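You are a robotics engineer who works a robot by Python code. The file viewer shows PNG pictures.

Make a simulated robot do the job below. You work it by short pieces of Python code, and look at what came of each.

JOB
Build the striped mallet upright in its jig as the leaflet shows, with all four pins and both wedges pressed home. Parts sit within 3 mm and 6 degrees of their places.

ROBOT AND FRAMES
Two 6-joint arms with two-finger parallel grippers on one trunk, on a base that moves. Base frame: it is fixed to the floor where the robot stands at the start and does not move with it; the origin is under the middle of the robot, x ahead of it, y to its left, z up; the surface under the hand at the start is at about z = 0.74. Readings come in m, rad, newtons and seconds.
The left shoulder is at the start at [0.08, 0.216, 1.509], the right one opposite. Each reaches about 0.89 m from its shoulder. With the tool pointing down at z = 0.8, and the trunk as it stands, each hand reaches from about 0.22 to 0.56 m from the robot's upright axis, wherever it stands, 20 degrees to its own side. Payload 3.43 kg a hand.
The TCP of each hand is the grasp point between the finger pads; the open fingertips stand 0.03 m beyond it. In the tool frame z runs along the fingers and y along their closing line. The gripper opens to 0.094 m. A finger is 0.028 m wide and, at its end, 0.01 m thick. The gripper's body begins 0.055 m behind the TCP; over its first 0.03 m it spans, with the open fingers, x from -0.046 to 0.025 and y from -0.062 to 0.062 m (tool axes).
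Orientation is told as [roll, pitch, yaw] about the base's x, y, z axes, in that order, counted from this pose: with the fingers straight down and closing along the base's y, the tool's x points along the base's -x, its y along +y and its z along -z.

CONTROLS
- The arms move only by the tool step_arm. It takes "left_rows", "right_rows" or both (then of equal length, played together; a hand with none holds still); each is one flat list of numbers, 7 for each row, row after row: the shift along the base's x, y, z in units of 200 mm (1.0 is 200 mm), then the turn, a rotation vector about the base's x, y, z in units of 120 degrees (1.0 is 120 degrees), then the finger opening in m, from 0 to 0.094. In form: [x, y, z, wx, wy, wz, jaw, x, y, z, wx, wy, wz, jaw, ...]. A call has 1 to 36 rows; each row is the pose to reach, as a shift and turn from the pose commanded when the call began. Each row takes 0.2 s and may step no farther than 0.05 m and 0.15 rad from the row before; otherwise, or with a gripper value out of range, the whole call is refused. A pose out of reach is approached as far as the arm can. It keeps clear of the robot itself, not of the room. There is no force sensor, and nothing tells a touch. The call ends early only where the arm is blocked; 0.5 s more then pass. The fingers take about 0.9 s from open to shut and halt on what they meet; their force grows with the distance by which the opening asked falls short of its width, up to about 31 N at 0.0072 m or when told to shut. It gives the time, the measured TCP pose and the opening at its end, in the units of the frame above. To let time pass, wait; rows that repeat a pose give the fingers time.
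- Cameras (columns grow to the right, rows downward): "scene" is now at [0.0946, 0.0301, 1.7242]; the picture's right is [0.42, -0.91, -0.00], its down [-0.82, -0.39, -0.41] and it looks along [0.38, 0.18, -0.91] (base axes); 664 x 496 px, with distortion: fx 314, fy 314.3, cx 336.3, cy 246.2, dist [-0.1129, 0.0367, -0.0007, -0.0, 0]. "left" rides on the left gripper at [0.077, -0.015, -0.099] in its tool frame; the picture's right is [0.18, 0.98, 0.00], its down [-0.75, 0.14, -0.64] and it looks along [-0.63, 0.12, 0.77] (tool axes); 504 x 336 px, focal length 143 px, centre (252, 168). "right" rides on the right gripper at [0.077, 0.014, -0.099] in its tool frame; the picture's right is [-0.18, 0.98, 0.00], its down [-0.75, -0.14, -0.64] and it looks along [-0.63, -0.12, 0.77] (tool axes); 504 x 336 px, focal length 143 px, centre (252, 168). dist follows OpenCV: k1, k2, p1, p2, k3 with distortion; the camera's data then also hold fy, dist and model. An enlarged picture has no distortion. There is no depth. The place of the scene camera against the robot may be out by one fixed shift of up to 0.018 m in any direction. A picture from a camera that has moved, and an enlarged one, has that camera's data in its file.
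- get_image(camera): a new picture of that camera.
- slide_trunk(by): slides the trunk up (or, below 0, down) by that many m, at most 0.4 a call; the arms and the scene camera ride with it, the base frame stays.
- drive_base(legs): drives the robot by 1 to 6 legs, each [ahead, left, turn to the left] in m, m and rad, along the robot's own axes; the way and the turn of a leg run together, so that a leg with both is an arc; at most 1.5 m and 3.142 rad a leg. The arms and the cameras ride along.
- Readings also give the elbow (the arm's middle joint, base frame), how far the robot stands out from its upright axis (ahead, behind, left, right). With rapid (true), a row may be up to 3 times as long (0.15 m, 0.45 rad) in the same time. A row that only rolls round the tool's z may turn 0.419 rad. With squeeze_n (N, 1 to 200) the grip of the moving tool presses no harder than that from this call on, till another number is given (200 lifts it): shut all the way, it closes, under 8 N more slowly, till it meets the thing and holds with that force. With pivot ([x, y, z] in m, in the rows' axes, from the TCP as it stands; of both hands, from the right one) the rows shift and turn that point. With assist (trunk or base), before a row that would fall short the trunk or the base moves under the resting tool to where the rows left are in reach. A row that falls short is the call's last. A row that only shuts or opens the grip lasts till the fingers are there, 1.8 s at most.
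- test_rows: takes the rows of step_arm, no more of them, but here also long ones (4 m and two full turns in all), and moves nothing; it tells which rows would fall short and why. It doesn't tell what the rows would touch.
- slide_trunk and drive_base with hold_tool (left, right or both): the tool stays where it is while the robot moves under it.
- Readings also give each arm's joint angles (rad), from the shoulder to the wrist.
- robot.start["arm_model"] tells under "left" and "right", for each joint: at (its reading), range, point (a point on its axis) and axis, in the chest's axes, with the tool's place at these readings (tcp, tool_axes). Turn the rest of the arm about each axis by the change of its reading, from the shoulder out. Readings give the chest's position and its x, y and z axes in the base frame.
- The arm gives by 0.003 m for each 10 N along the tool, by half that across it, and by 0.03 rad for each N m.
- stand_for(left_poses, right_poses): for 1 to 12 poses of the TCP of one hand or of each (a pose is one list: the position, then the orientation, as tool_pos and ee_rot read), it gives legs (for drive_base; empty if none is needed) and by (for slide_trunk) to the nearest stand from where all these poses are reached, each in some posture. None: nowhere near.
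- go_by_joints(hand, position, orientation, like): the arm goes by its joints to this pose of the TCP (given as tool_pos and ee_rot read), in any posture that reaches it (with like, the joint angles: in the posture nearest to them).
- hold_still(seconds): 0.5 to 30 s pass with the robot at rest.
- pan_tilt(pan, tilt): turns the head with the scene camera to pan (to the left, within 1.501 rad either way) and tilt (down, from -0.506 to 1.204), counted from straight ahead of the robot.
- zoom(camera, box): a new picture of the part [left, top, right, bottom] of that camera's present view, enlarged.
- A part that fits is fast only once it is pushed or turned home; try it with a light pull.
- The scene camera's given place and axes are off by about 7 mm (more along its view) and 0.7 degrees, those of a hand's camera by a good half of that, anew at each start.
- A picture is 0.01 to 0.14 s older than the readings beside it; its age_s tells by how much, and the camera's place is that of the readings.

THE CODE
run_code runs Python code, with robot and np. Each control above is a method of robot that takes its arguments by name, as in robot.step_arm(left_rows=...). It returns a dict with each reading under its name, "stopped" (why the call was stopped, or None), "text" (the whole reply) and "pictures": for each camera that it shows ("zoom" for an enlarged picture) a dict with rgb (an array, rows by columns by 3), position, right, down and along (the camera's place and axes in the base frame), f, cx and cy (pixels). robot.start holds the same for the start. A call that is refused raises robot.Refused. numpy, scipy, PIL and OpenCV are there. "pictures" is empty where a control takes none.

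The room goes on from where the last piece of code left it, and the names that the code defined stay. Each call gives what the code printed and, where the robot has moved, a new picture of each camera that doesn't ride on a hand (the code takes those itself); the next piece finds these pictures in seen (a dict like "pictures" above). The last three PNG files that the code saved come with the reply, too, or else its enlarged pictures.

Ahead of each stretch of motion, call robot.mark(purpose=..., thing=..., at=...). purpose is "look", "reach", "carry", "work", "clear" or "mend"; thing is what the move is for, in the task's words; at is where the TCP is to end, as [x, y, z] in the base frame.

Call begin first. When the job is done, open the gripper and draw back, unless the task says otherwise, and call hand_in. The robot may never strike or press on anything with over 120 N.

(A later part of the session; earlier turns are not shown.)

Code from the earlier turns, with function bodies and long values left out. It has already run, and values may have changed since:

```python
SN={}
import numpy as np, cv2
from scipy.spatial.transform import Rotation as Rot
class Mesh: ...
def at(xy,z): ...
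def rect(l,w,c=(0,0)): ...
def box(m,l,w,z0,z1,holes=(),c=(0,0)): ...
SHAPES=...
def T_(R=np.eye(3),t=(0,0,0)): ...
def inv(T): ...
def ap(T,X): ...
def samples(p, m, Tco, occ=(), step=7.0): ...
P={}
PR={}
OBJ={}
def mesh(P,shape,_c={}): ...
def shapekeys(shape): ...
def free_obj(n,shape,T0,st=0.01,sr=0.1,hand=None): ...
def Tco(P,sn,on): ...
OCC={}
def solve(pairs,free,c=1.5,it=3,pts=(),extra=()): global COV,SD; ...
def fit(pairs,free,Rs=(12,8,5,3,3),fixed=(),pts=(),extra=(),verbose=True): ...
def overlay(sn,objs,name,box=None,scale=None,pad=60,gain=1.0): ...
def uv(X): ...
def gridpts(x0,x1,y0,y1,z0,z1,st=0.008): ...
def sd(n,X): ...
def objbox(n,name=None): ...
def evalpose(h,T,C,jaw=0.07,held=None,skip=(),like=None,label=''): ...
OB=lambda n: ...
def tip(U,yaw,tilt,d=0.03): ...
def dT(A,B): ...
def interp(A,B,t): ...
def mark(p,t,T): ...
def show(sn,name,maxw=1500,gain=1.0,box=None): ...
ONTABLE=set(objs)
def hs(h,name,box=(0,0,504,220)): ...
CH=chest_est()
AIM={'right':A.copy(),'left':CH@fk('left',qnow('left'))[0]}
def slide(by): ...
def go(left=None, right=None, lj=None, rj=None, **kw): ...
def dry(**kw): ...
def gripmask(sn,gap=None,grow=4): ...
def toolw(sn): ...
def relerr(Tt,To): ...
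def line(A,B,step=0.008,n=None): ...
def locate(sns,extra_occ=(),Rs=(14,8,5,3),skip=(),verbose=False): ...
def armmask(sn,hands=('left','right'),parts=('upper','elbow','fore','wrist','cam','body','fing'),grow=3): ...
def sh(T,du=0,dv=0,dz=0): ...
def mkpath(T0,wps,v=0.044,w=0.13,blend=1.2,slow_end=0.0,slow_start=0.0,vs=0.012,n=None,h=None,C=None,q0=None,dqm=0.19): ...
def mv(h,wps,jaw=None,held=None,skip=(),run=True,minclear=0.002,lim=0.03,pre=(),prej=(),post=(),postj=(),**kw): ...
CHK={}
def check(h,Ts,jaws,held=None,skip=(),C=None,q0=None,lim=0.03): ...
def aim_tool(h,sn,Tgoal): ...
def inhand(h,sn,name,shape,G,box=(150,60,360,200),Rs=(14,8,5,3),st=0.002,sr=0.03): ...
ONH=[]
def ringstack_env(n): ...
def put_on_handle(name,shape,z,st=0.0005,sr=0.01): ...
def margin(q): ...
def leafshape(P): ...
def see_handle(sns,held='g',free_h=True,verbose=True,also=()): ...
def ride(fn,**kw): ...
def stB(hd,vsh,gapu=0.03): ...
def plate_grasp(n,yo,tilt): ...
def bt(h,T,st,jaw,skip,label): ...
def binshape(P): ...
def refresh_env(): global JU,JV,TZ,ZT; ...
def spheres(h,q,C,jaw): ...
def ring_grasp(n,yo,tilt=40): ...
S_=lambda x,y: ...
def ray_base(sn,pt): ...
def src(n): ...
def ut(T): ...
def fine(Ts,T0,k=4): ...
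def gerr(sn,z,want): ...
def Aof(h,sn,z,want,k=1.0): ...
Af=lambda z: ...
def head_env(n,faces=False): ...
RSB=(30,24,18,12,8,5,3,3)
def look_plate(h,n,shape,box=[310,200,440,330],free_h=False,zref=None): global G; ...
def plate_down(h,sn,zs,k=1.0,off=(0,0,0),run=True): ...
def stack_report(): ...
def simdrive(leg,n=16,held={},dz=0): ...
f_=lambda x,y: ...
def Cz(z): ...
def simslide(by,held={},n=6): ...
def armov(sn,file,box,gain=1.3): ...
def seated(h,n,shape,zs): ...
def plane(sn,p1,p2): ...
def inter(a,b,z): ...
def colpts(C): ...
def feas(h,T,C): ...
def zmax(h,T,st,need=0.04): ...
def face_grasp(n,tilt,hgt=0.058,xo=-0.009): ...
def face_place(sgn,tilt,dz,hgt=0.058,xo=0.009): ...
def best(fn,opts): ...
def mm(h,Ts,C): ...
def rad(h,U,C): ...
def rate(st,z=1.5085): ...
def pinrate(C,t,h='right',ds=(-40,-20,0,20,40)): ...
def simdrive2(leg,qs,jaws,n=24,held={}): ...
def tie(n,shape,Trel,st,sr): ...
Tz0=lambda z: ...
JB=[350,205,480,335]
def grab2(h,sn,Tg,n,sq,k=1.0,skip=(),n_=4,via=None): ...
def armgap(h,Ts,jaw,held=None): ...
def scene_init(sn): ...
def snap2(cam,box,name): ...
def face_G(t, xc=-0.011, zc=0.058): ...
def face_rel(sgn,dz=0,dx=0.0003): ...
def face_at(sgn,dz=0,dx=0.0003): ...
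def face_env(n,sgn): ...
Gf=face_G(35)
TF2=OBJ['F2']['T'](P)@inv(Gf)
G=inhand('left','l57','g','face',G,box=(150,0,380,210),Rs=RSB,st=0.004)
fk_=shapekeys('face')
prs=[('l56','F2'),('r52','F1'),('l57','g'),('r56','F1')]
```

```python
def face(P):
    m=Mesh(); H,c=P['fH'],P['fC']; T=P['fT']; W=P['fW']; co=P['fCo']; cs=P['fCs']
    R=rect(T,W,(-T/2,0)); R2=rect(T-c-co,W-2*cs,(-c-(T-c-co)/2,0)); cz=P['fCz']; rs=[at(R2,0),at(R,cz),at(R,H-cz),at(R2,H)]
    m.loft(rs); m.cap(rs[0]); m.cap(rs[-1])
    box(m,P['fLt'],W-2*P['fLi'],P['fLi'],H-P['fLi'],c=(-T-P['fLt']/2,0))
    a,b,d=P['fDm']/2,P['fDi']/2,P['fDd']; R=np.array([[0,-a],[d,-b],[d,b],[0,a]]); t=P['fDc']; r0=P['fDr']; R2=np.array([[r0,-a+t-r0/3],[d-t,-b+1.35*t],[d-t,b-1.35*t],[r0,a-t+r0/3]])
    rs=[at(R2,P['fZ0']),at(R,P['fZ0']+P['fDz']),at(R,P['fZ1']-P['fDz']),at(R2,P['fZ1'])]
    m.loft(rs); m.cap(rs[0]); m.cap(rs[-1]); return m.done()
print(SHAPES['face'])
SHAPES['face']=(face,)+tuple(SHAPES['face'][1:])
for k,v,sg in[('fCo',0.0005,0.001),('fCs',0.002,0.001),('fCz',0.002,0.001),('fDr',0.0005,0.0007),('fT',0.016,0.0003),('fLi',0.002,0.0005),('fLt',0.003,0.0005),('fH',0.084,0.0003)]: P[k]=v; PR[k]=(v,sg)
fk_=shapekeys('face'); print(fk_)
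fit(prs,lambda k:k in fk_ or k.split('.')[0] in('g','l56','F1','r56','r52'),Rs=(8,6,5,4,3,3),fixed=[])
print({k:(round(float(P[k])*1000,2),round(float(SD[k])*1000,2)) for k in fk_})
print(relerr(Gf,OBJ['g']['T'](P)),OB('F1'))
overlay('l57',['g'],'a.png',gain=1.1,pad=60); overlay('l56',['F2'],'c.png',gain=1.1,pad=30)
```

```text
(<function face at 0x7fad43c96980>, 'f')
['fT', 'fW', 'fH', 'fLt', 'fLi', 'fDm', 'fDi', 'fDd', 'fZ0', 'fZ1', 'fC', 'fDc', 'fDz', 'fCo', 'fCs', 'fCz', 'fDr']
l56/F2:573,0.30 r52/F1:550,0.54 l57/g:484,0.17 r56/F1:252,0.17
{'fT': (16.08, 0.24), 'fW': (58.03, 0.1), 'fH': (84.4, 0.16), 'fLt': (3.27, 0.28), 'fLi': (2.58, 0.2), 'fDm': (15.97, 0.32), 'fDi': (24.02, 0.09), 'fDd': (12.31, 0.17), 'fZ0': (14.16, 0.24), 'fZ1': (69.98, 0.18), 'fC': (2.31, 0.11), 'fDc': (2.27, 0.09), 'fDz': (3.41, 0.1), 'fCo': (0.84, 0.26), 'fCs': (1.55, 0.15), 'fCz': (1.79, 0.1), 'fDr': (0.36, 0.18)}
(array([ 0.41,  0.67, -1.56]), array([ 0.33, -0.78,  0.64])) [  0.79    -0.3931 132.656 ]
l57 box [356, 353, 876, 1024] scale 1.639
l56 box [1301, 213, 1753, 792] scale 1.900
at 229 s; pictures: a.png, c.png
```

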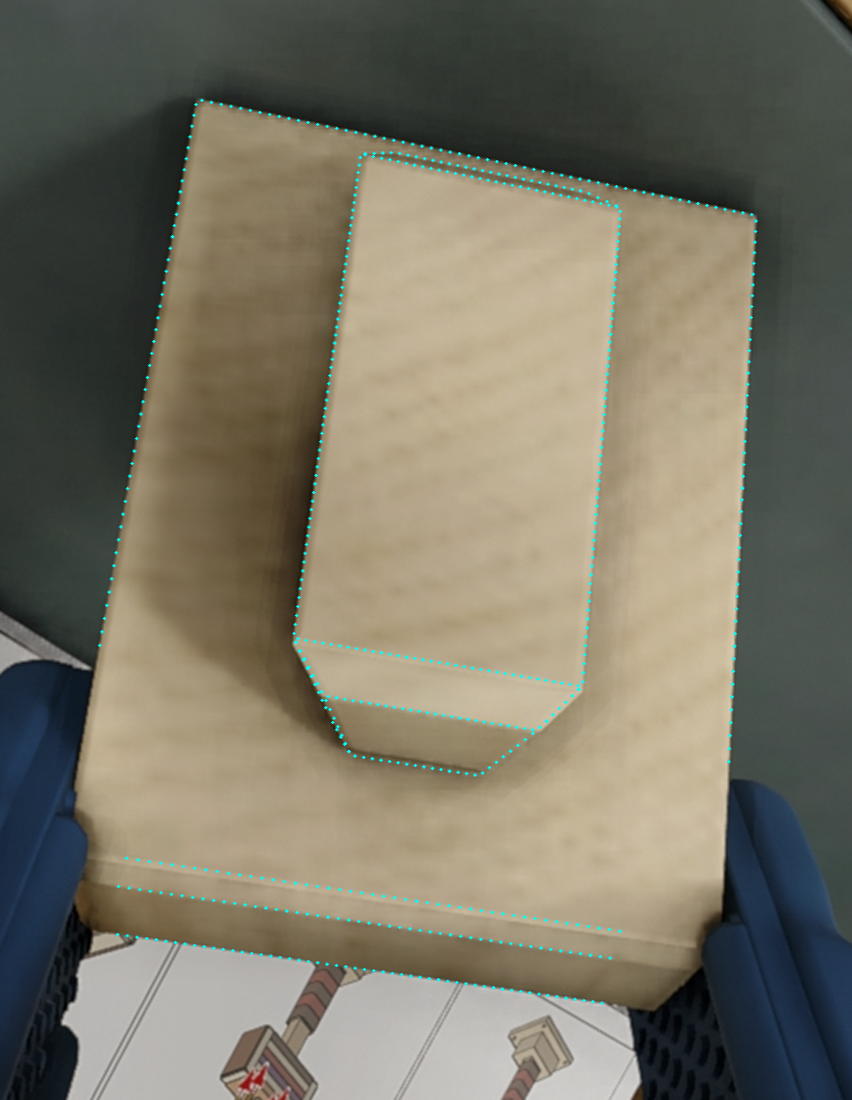

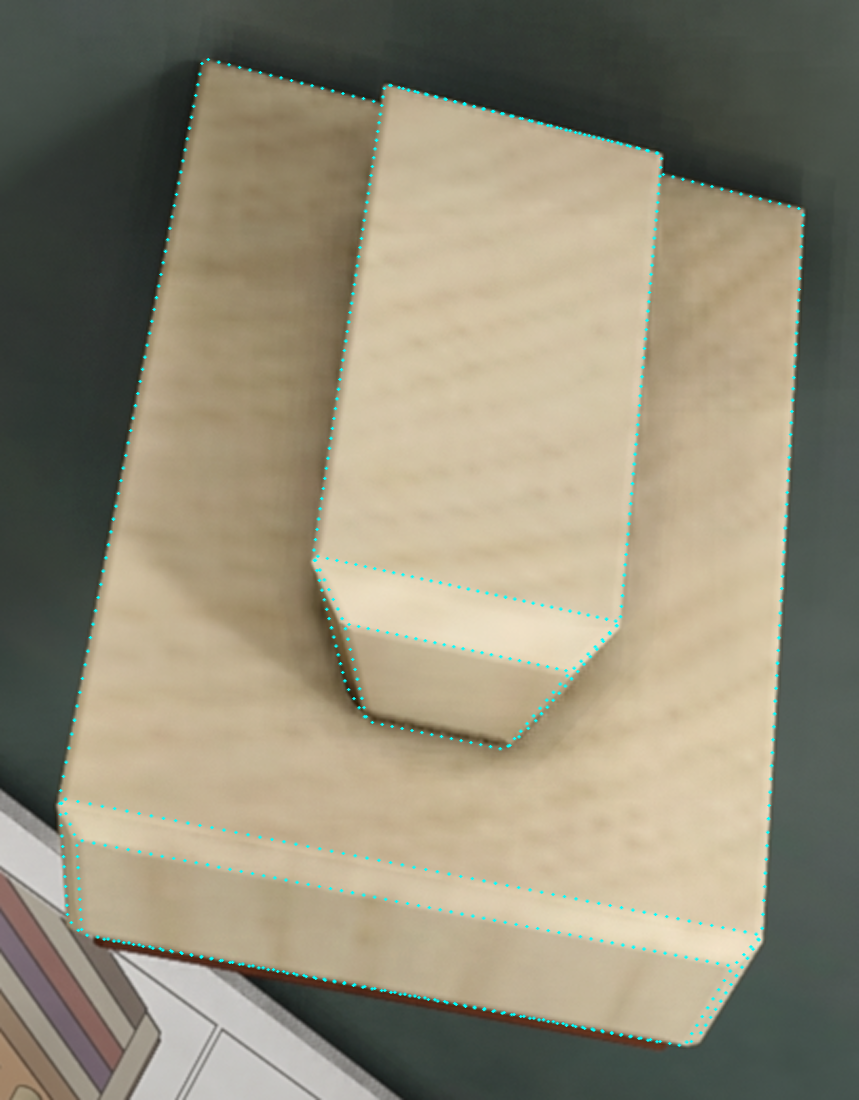

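```python
G=OBJ['g']['T'](P)
def facepts(): return np.r_[gridpts(-0.0193,0,-0.029,0.029,0,0.084,0.008),gridpts(0,0.0123,-0.012,0.012,0.0143,0.070,0.006)]
gp=ap(G,facepts())
Ta=face_at(-1,0.0615,0.004)@inv(G); print(ut(Ta)); A=AIM['left']
wps=[sh(A,0,-0.01,0.07),tip([0.345,0.22,0.99],-5,37),tip([0.365,0.04,1.06],-45,42),tip([0.395,-0.045,1.09],-75,40),sh(Ta,-0.006,-0.016,0.002),Ta]
Ts,js=mv('left',wps,held=gp,skip=[('held','table')],run=False,slow_end=0.014,vs=0.008,lim=0.06)
check('left',fine(Ts,A),[0.057]*200,gp,[('held','table')],lim=0.06); armgap('left',Ts,0.057,gp)
```

```text
tip [ 0.4337 -0.0305  1.0965] z [-0.002 -0.586 -0.811] y [ 1.    -0.007  0.003]
left 22 rows; margin 0.11 j5 @21 dq 0.18 Dmax 0.587 qend [-0.48  0.27  1.79  0.66 -1.9  -1.18] | held-head:-4@16 fing-head:17@11 fing-tenon:25@14 held-tenon:31@14 held-shaft:38@13
every row is in reach
left 88 rows; margin 0.11 j5 @87 dq 0.05 Dmax 0.594 qend [-0.48  0.27  1.79  0.66 -1.9  -1.18] | held-head:-5@64 fing-head:17@47 fing-tenon:25@60 held-tenon:29@58 held-shaft:38@56
gap to the other arm 0.189
at 229 s; pictures: scene
```

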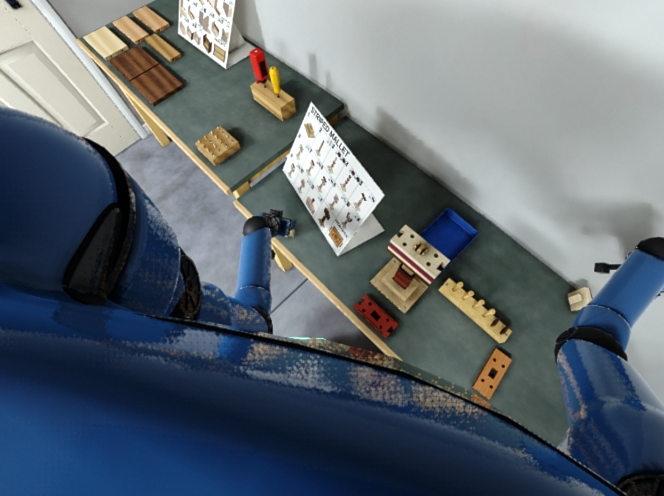

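```python
wps=[sh(A,0,-0.01,0.07),tip([0.335,0.22,0.985],-5,37),tip([0.345,0.03,1.055],-42,42),tip([0.375,-0.06,1.085],-70,40),sh(Ta,-0.006,-0.028,0.002),Ta]
Ts,js=mv('left',wps,held=gp,skip=[('held','table')],run=False,slow_end=0.016,vs=0.008,lim=0.06)
check('left',fine(Ts,A),[0.057]*200,gp,[('held','table')],lim=0.06); armgap('left',Ts,0.057,gp)
print([round(float(sd('head',ap(T,gp)).min()*1000)) for T in Ts])
```

```text
left 23 rows; margin 0.10 j2 @3 dq 0.18 Dmax 0.587 qend [-0.48  0.27  1.79  0.66 -1.9  -1.18] | held-head:4@22 fing-head:29@15 fing-tenon:43@13 held-tenon:46@22 held-shaft:54@13
every row is in reach
left 92 rows; margin 0.10 j2 @17 dq 0.05 Dmax 0.595 qend [-0.48  0.27  1.79  0.66 -1.9  -1.18] | held-head:4@91 fing-head:29@63 fing-tenon:42@56 held-tenon:46@91 held-shaft:53@56
gap to the other arm 0.175
[346, 333, 304, 265, 225, 185, 148, 115, 87, 73, 59, 46, 41, 34, 26, 17, 19, 23, 21, 18, 9, 6, 4]
at 229 s; pictures: scene
```

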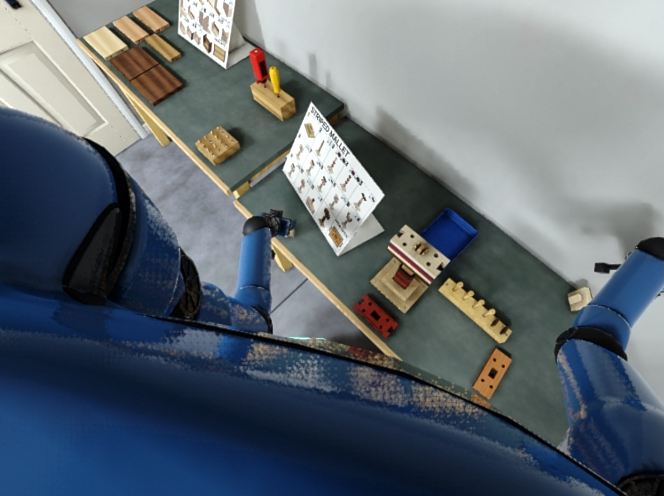

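```python
mark('carry','first face',face_at(-1)@inv(G))
go(left=Ts)
def look_at(h,n,shape,Tgoal,box=JB,ih=(150,0,380,210),scene=True,free_h=False,ovl=None,gain=1.3):
    # Tgoal: function giving the wanted pose of the held part
    global G
    a,b=h[0]+str(n),'s'+str(n)
    hs(h,a,box=(0,0,504,220)); OCC[a]=['H']+ONH
    G=inhand(h,a,'g',shape,G,Rs=(14,8,5,3))
    pa=locate([a],['H','leaf','g']+ONH); pb=[(a,o) for o in['H']+ONH]; sns=[a]
    if scene:
        snap2('scene',box,b); armmask(b); free_obj('gw',shape,toolw(a)@G,0.001,0.005)
        pa+=locate([b],['H','leaf','gw']+ONH); pb+=[(b,o) for o in['H']+ONH]; sns.append(b)
    fit(pb,lambda k:k.split('.')[0] in sns or (free_h and k.split('.')[0] in ['H']+ONH),Rs=(10,6,4,3),fixed=pa,verbose=True)
    print('hand cam',werr(toolw(a)@G,Tgoal()),'tool-aim',uv(dT(toolw(a),AIM[h])[:3]).round(2))
    if scene:
        free_obj('gw',shape,toolw(a)@G,0.001,0.005); OCC[b]=['H']+ONH; fit([(b,'gw')],lambda k:k.startswith('gw.'),Rs=(8,5,3)); OCC[b]=['gw','H']+ONH
        print('scene',werr(OBJ['gw']['T'](P),Tgoal())); overlay(b,['gw','H','jig']+ONH,'b.png',gain=gain)
    overlay(a,['g','H']+[o for o in ONH if not o.startswith('ring')],'a.png',gain=gain,box=ovl)
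def werr(Tw,To): return (uv(Tw[:3,3]-To[:3,3])*1000).round(2),np.degrees(uv(Rot.from_matrix(Tw[:3,:3]@To[:3,:3].T).as_rotvec())).round(2)
look_at('left',58,'face',lambda:face_at(-1,0.056))
```

```text
left t 233.9 end - aim [-1.7 -0.2  0.8 -4.2 -4.9 -0.4] gap 0.0573
l58/g:449,0.58
in hand (array([0.18, 0.01, 0.06]), array([ 0.03, -0.54, -0.07]))
l58 jit [-0.0156 -1.1418 -0.2556  2.136   0.1732 -0.9381] n 388
s58 jit [ 4.4314 -5.6311  2.0412 -0.2503 -0.8835  0.4246] n 855
l58/H:49,0.29 l58/pl4:11,1.33 l58/pl5:136,0.71 s58/H:95,0.45 s58/ring1:46,0.11 s58/ring2:46,0.17 s58/ring3:25,0.18 s58/ring4:44,0.07 s58/ring5:79,0.49 s58/pl1:85,0.12 s58/pl2:83,0.27 s58/pl3:85,0.08 s58/pl4:107,0.28 s58/pl5:181,0.22
hand cam (array([-0.89, -2.9 ,  4.56]), array([ 0.29, -0.08, -0.09])) tool-aim [-1.14  1.02 -1.  ]
s58/gw:77,0.62
scene (array([-0.65, -2.85,  4.74]), array([ 0.2 , -0.11,  0.03]))
s58 box [57, 100, 754, 706] scale 1.815
l58 box [1256, 0, 1836, 1025] scale 1.073
at 234 s; pictures: scene, b.png, a.png
```

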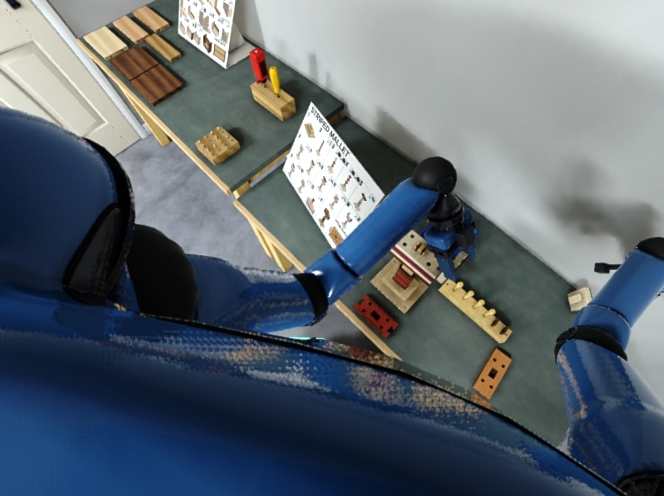

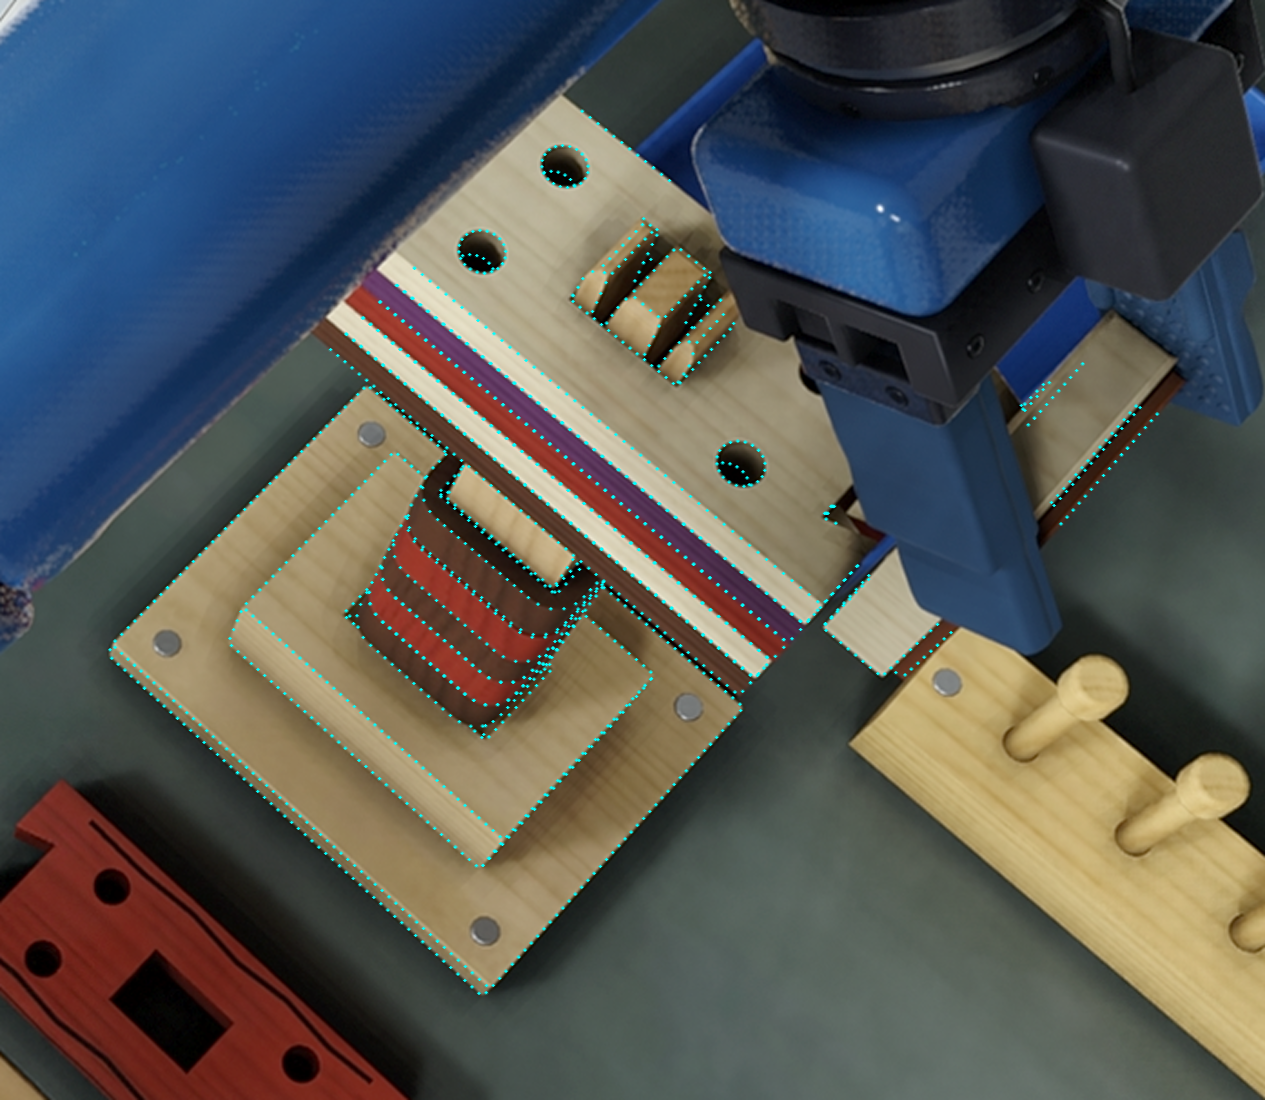

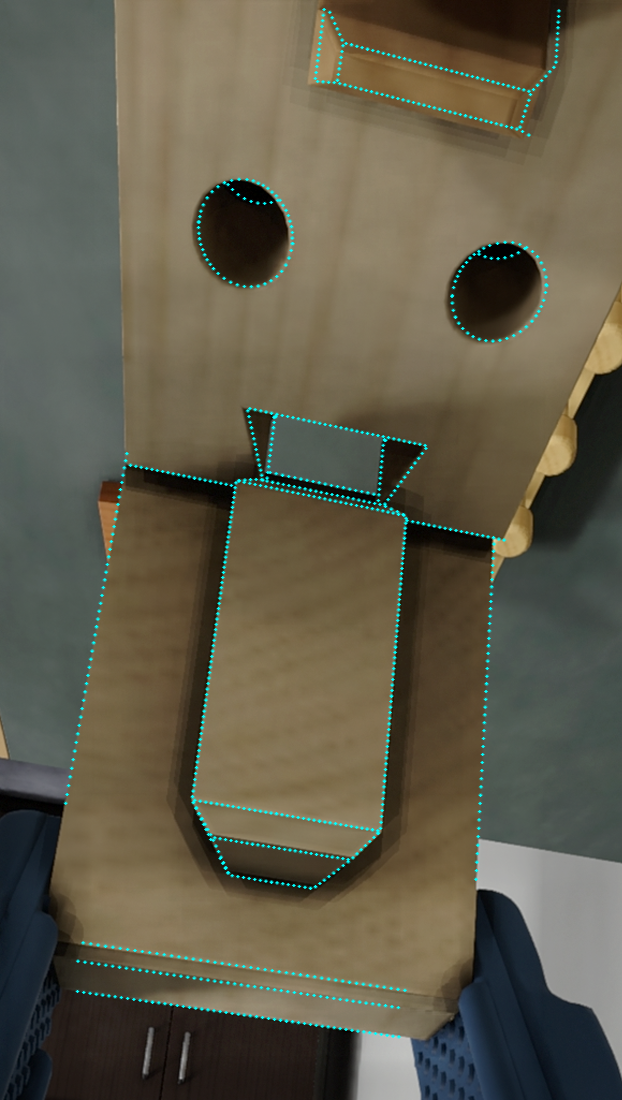

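```python
def Afor(h,sn,To,k=1.0): T=To@inv(G); return interp(T,aim_tool(h,sn,T),k)
def face_down(h,sn,sgn,dz_end,k=1.0,first=True):
    Af=lambda dz,dx=0.0003:Afor(h,sn,face_at(sgn,dz,dx),k)
    if first: Ts=line(AIM[h],Af(0.0595,0.0006),n=2); Ts+=line(Ts[-1],Af(0.048),0.004)
    else: Ts=[]
    if dz_end<0.047: Ts+=mkpath(Ts[-1] if Ts else AIM[h],[Af(dz_end)],v=0.016,slow_end=0.008,vs=0.005,h=h)
    ok=check(h,Ts,[0.057]*99,gp,[('held','head')]) and dry(**{h:Ts}); assert ok and CHK['min']>0.001; go(**{h:Ts})
face_down('left','l58',-1,0.048,k=0.9)
look_at('left',59,'face',lambda:face_at(-1,0.048),scene=False)
```

```text
left 5 rows; margin 0.11 j5 @0 dq 0.01 Dmax 0.491 qend [-0.47  0.26  1.76  0.66 -1.87 -1.21] | 
every row is in reach
left t 235.3 end - aim [ 0.1 -0.1 -0.6  1.2 -1.8  0.2] gap 0.0573
l59/g:357,0.46
in hand (array([0.42, 0.03, 0.04]), array([ 0.02, -0.34,  0.01]))
l59 jit [ 0.3824 -0.5391  0.0186  0.9855  0.1156  0.7895] n 281
l59/H:123,1.26 l59/pl4:6,0.70 l59/pl5:106,0.87
hand cam (array([ 1.  ,  0.06, -1.1 ]), array([ 0.65, -0.09,  0.01])) tool-aim [-0.09  0.03 -2.1 ]
l59 box [1256, 0, 1846, 1025] scale 1.073
at 235 s; pictures: scene, a.png
```

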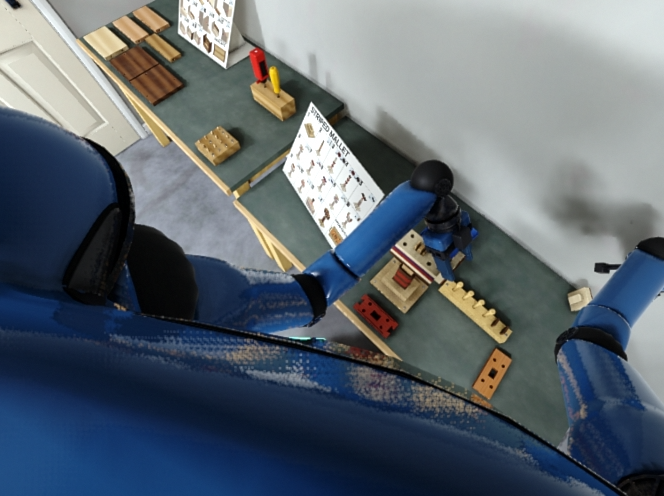

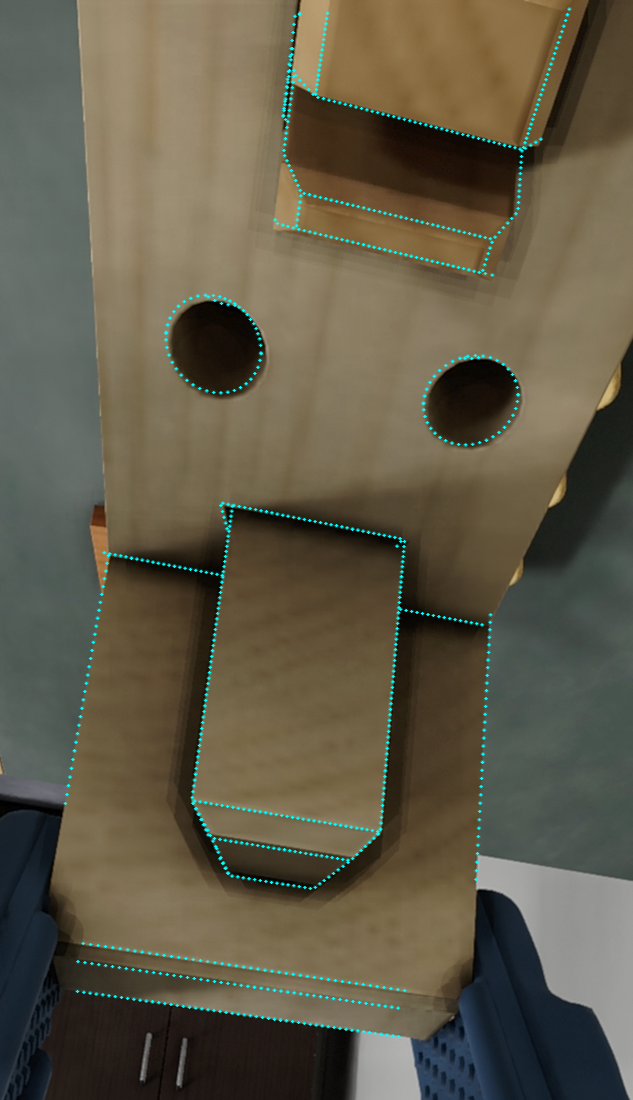

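```python
Tt=toolw('l59')@G; To=face_at(-1,0.0002)
To2=T_(interp(Tt,To,0.5)[:3,:3],To[:3,3])
Ae=aim_tool('left','l59',To2@inv(G)); Ae=sh(Ae,0,0,0.0005)
Am=sh(Ae,0,0,0.036)
Ts=line(AIM['left'],Am,n=2)+mkpath(Am,[Ae],v=0.014,slow_end=0.008,vs=0.005,h='left')
assert check('left',Ts,[0.057]*99,gp,[('held','head')]) and dry(left=Ts) and CHK['min']>0.001
go(left=Ts)
look_at('left',60,'face',lambda:face_at(-1,0.0),scene=True)
```

```text
left 7 rows; margin 0.15 j5 @0 dq 0.03 Dmax 0.514 qend [-0.47  0.23  1.66  0.65 -1.76 -1.3 ] | fing-head:4@6
every row is in reach
left t 237.0 end - aim [-0.8 -0.2 -0.6  0.3  2.4 -1. ] gap 0.0573
l60/g:177,0.35
in hand (array([-4.59, -0.4 , -1.48]), array([-0.  ,  0.15,  0.  ]))
l60 jit [ 0.117  -0.1053 -0.069   0.2908  0.3758 -0.0809] n 163
s60 jit [ 4.5099 -5.6149  2.2048 -0.3007 -0.8055  0.4392] n 840
l60/H:372,1.82 l60/pl3:7,1.27 l60/pl4:23,1.11 l60/pl5:187,0.89 s60/H:30,0.79 s60/ring1:46,0.19 s60/ring2:46,0.23 s60/ring3:25,0.21 s60/ring4:44,0.08 s60/ring5:79,0.69 s60/pl1:84,0.08 s60/pl2:81,0.30 s60/pl3:76,0.09 s60/pl4:79,0.22 s60/pl5:84,0.43
hand cam (array([-0.52, -4.36,  0.6 ]), array([ 0.21,  0.28, -0.05])) tool-aim [-0.57  0.19 -0.7 ]
s60/gw:61,0.64
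scene (array([ 0.  , -3.82,  0.82]), array([ 0.08,  0.27, -0.03]))
s60 box [56, 133, 700, 706] scale 1.920
l60 box [1267, 0, 1986, 1024] scale 1.074
at 237 s; pictures: scene, b.png, a.png
```

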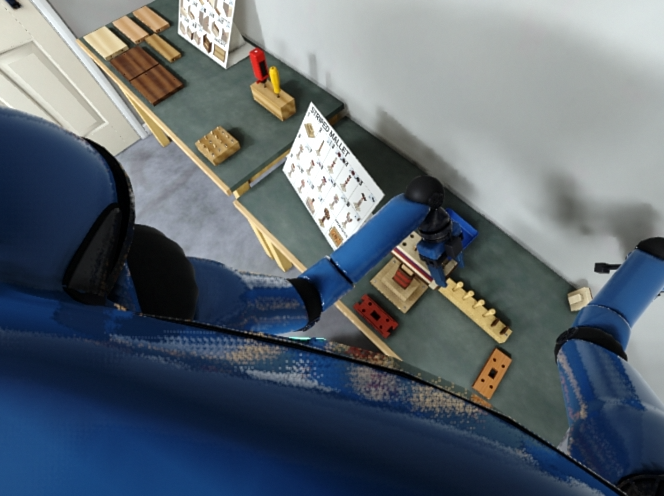

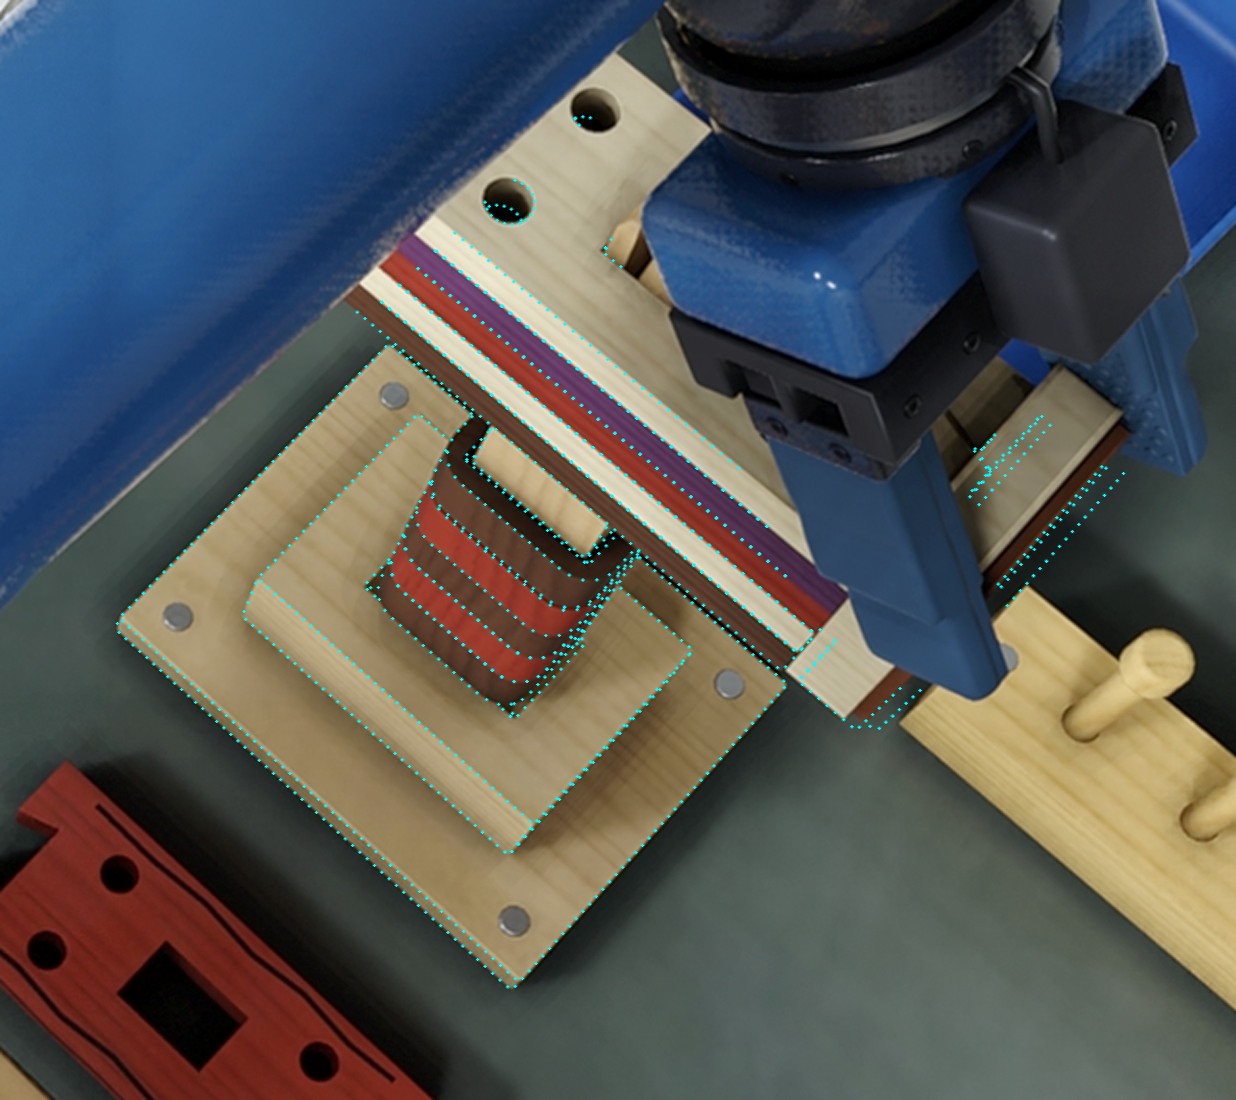

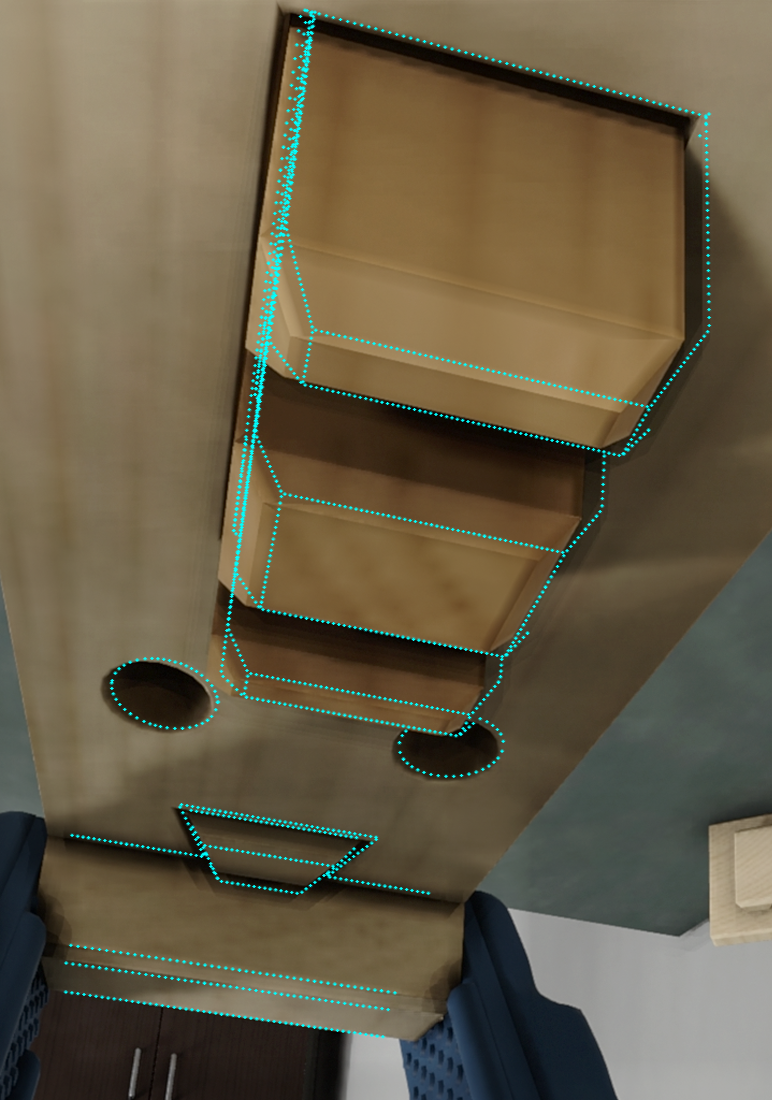

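```python
tie('fR','face',face_rel(-1),[0.0004,0.0004,0.0004],[0.006,0.006,0.01]); face_env('fR',-1)
A=sh(AIM['left'],0.0004,0,-0.0005); b1=sh(A,0,0.02,0.045)
WLw=tip([0.295,0.23,1.09],-50,50); evalpose('left',WLw,CH,0.074,label='wait')
Ts,js=mv('left',[b1,sh(A,-0.03,0.12,0.055),WLw],pre=[A],prej=[0.074],run=False,lim=0.06)
assert check('left',fine(Ts,A),[0.074]*200,lim=0.06) and CHK['min']>0.003
mark('clear','first face',WLw); go(left=Ts,lj=js)
snap2('scene',JB,'s61'); hs('left','l61',box=(130,40,380,210))
see_handle(['s61','l61'],held=None); stack_report(); overlay('s61',['H','jig']+ONH,'b.png',gain=1.3); overlay('l61',['H','jig']+ONH,'a.png',gain=1.3)
```

```text
wait q [ 0.52 -0.2   2.19  0.96 -1.96 -1.34] D 0.380 margin 0.04(j5) 
left 12 rows; margin -0.04 j5 @5 dq 0.13 Dmax 0.515 qend [ 0.52 -0.2   2.19  0.96 -1.96 -1.34] | fing-fR:7@0 fing-head:8@0 fing-tenon:29@4 body-tenon:38@0 cam-head:40@0 cam-tenon:42@0 body-head:53@0
left hand would fall short: row 5, 6 (row 5: joint 5 at its end (1 is at the shoulder); short by 0.009 m and 0.0 rad; another posture of the arm reaches the last pose; with assist the robot looks for a place from which the rows are in reach)
left 48 rows; margin -0.04 j5 @23 dq 0.03 Dmax 0.515 qend [ 0.52 -0.2   2.19  0.96 -1.96 -1.34] | fing-fR:7@0 fing-head:8@0 fing-tenon:28@17 body-tenon:38@0 cam-head:40@0 cam-tenon:42@0 body-head:53@0
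Traceback (most recent call last):
  File "code142", line 6, in <module>
    assert check('left',fine(Ts,A),[0.074]*200,lim=0.06) and CHK['min']>0.003
           ^^^^^^^^^^^^^^^^^^^^^^^^^^^^^^^^^^^^^^^^^^^^^^^^^^^^^^^^^^^^^^^^^^
AssertionError
at 237 s; pictures: scene
```

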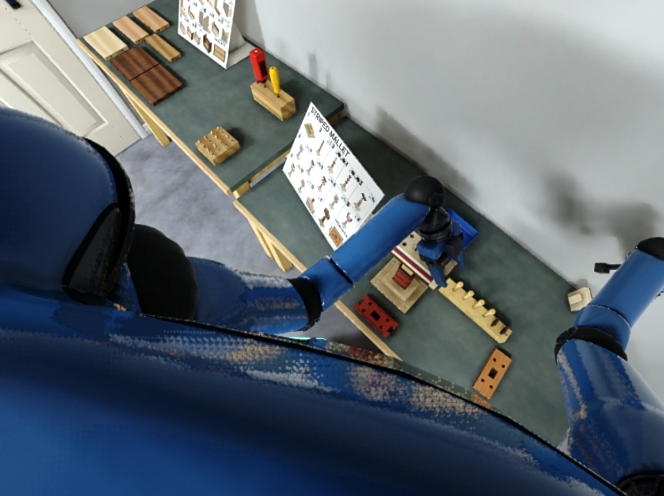

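```python
WLw=tip([0.295,0.225,1.085],-42,54); evalpose('left',WLw,CH,0.074,label='wait')
b1=sh(A,0,0.015,0.042)
Ts,js=mv('left',[b1,tip([0.405,0.075,1.09],-66,44),WLw],pre=[A],prej=[0.074],run=False,lim=0.06)
assert check('left',fine(Ts,A),[0.074]*200,lim=0.06) and CHK['min']>0.003 and dry(left=Ts)
mark('clear','first face',WLw); go(left=Ts,lj=js)
snap2('scene',JB,'s61'); hs('left','l61',box=(130,40,380,210))
see_handle(['s61','l61'],held=None); stack_report(); overlay('s61',['H','jig']+ONH,'b.png',gain=1.3); overlay('l61',['H','jig']+ONH,'a.png',gain=1.3)
```

```text
wait q [ 0.56 -0.3   2.21  0.99 -1.83 -1.33] D 0.374 margin -0.05(j2) 
left 12 rows; margin -0.05 j2 @11 dq 0.17 Dmax 0.515 qend [ 0.56 -0.3   2.21  0.99 -1.83 -1.33] | fing-fR:7@0 fing-head:8@0 fing-tenon:24@4 body-tenon:38@0 cam-head:40@0 cam-tenon:42@0 body-head:53@0
every row is in reach
left 48 rows; margin -0.05 j2 @47 dq 0.04 Dmax 0.515 qend [ 0.56 -0.3   2.21  0.99 -1.83 -1.33] | fing-fR:7@9 fing-head:8@0 fing-tenon:24@20 body-tenon:38@0 cam-head:40@0 cam-tenon:42@0 body-head:53@0
Traceback (most recent call last):
  File "code143", line 5, in <module>
    assert check('left',fine(Ts,A),[0.074]*200,lim=0.06) and CHK['min']>0.003 and dry(left=Ts)
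           ^^^^^^^^^^^^^^^^^^^^^^^^^^^^^^^^^^^^^^^^^^^^^^^^^^^^^^^^^^^^^^^^^^^^^^^^^^^^^^^^^^^
AssertionError
at 237 s; pictures: scene
```

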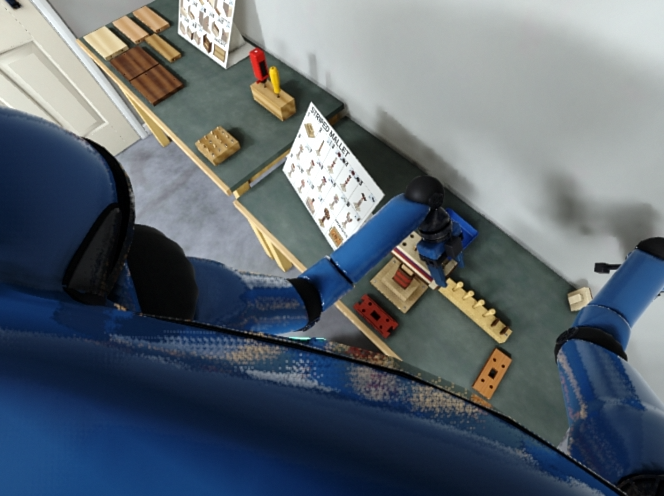

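```python
c=[(feas('left',tip([u,v,z],y,t),CH)[0],u,v,z,y,t) for u in(0.305,0.32) for v in(0.21,0.23) for z in(1.08,1.09) for y in(-40,-45,-50) for t in(48,54)]
for x in sorted(c,reverse=True)[:6]: print(np.round(x,3))
_,u_,v_,z_,y_,t_=max(c); WLw=tip([u_,v_,z_],y_,t_)
Ts,js=mv('left',[b1,tip([0.405,0.075,1.09],-66,44),WLw],pre=[A],prej=[0.074],run=False,lim=0.06)
assert check('left',fine(Ts,A),[0.074]*200,lim=0.06) and CHK['min']>0.003 and dry(left=Ts)
mark('clear','first face',WLw); go(left=Ts,lj=js)
snap2('scene',JB,'s61'); hs('left','l61',box=(130,40,380,210))
see_handle(['s61','l61'],held=None); stack_report(); overlay('s61',['H','jig']+ONH,'b.png',gain=1.3); overlay('l61',['H','jig']+ONH,'a.png',gain=1.3)
```

```text
[  0.176   0.32    0.21    1.09  -45.     48.   ]
[  0.167   0.32    0.21    1.08  -45.     48.   ]
[  0.156   0.32    0.23    1.08  -45.     48.   ]
[  0.147   0.32    0.21    1.08  -50.     54.   ]
[  0.145   0.32    0.21    1.09  -50.     54.   ]
[  0.143   0.32    0.23    1.09  -45.     48.   ]
left 11 rows; margin 0.17 j5 @2 dq 0.15 Dmax 0.515 qend [ 0.38 -0.23  2.24  0.87 -1.82 -1.21] | fing-fR:7@0 fing-head:8@0 fing-tenon:24@4 body-tenon:38@0 cam-head:40@0 cam-tenon:42@0 body-head:53@0
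every row is in reach
left 44 rows; margin 0.17 j5 @11 dq 0.04 Dmax 0.515 qend [ 0.38 -0.23  2.24  0.87 -1.82 -1.21] | fing-fR:7@9 fing-head:8@0 fing-tenon:24@19 body-tenon:38@0 cam-head:40@0 cam-tenon:42@0 body-head:53@0
every row is in reach
left t 240.0 end - aim [-0.7 -0.6 -0.5  0.3 -6.6  1.9] gap 0.0736
s61 jit [ 4.5133 -5.5943  2.1962 -0.3042 -0.8404  0.3793] n 862
l61 jit [ 0.3775 -0.5529 -0.4261  1.7713 -0.4661  0.425 ] n 685
s61/H:100,0.64 s61/ring1:46,0.11 s61/ring2:45,0.19 s61/ring3:25,0.24 s61/ring4:44,0.14 s61/ring5:79,0.46 s61/pl1:96,0.11 s61/pl2:97,0.24 s61/pl3:111,0.11 s61/pl4:133,0.20 s61/pl5:320,0.13 s61/fR:222,0.91 l61/H:124,0.52 l61/ring1:3,0.19 l61/ring2:41,0.24 l61/ring3:52,0.43 l61/ring4:62,0.25 l61/ring5:92,0.28 l61/pl1:129,0.29 l61/pl2:140,0.42 l61/pl3:138,0.25 l61/pl4:126,0.40 l61/pl5:236,0.27 l61/fR:73,0.44
handle (array([-0.05,  0.14,  1.01]), array([ 0.12, -0.06,  0.11])) top uv [0.4328 0.0649 1.0529]
pl1 (array([ -0.17,  -0.17, 215.46]), array([0.03, 0.02, 0.09]))
pl2 (array([  0.09,  -0.2 , 229.38]), array([0.06, 0.02, 0.15]))
pl3 (array([ -0.1 ,  -0.16, 243.39]), array([0.01, 0.02, 0.12]))
pl4 (array([  0.02,  -0.02, 257.37]), array([-0.01, -0.02,  0.16]))
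pl5 (array([ -0.02,   0.15, 271.39]), array([0.01, 0.03, 0.29]))
fR (array([-70.59,  -0.24, 214.79]), array([-0.06, -0.74, -0.21]))
s61 box [57, 63, 705, 706] scale 1.711
l61 box [378, 0, 902, 689] scale 1.597
at 240 s; pictures: scene, b.png, a.png
```

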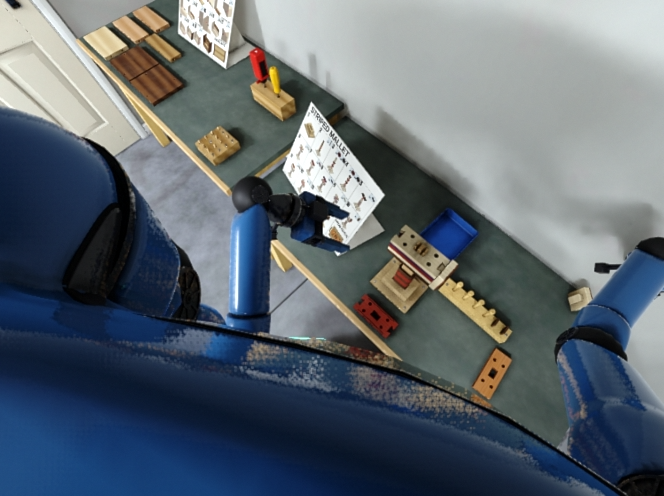

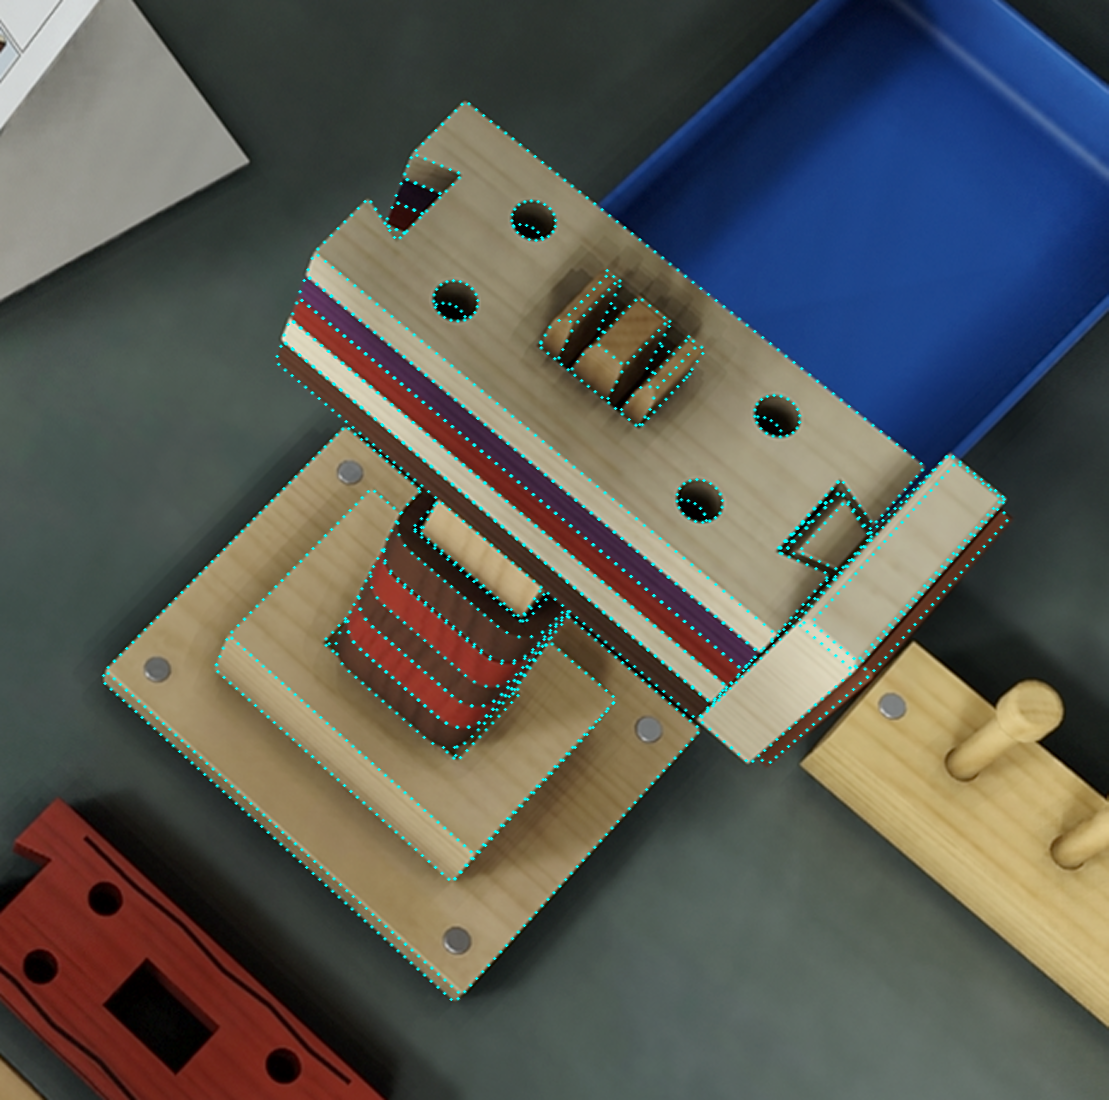

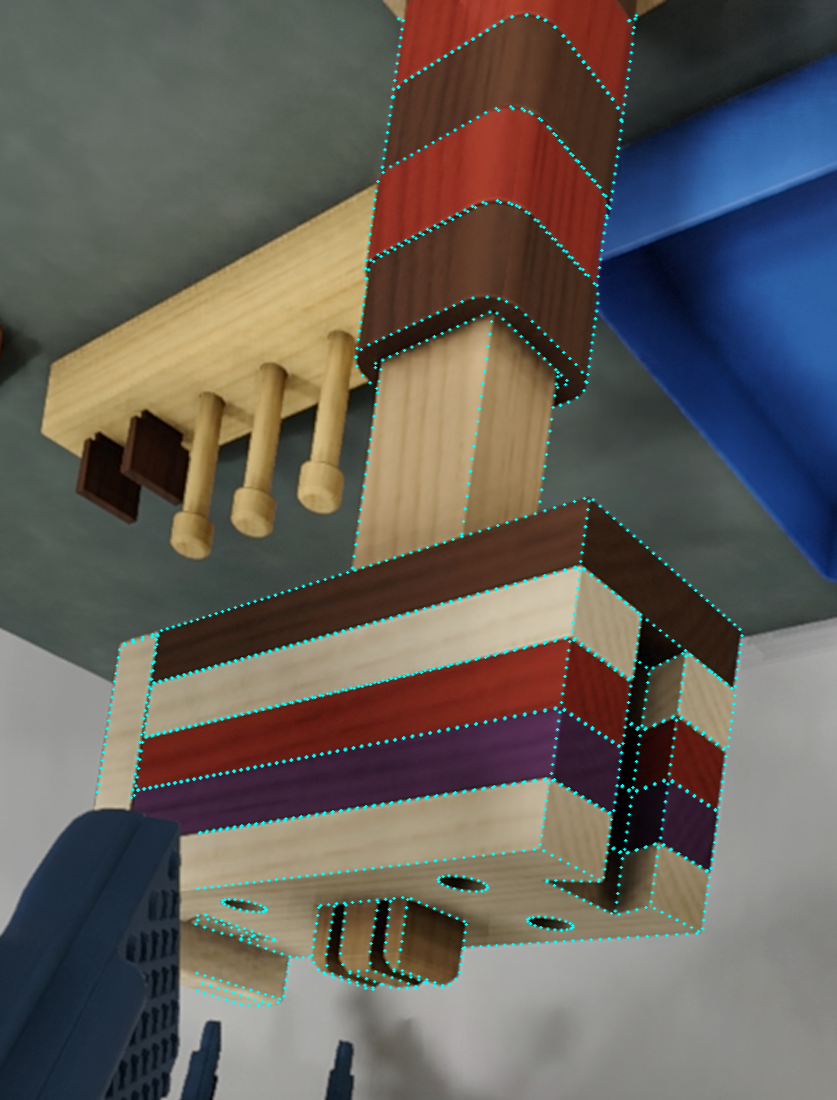

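```python
objbox('F1'); Gf=face_G(35,xc=-0.0105,zc=0.059); TF1=OBJ['F1']['T'](P)@inv(Gf)
by=1.365-CH[2,3]; assert simslide(by)>0.008
evalpose('right',TF1,Cz(1.365),0.074,skip=['F1'],label='F1')
mark('reach','second face',TF1); slide(by)
hs('right','r62'); locate(['r62'],[]); print('tool',uv(dT(toolw('r62'),TF1)[:3]),dT(toolw('r62'),TF1)[3:])
overlay('r62',['F1'],'a.png',gain=1.2,pad=300)
```

```text
slide -0.1431454545454547 rfing-F1:15 rfing-wall:28 rbody-wall:55 rwrist-wall:86 rbody-F1:89
F1 q [ 0.48  0.7   0.63 -0.49 -0.9   0.93] D 0.669 margin 0.60(j3) fing-wall:15
r62 jit [ 0.0556 -0.2328 -0.2441  0.038   0.1691  0.1974] n 496
tool [-12.6501  -0.2742  40.3   ] [-1.1  0.7  4.4]
r62 box [1053, 0, 2028, 1072] scale 1.026
at 242 s; pictures: scene, a.png
```

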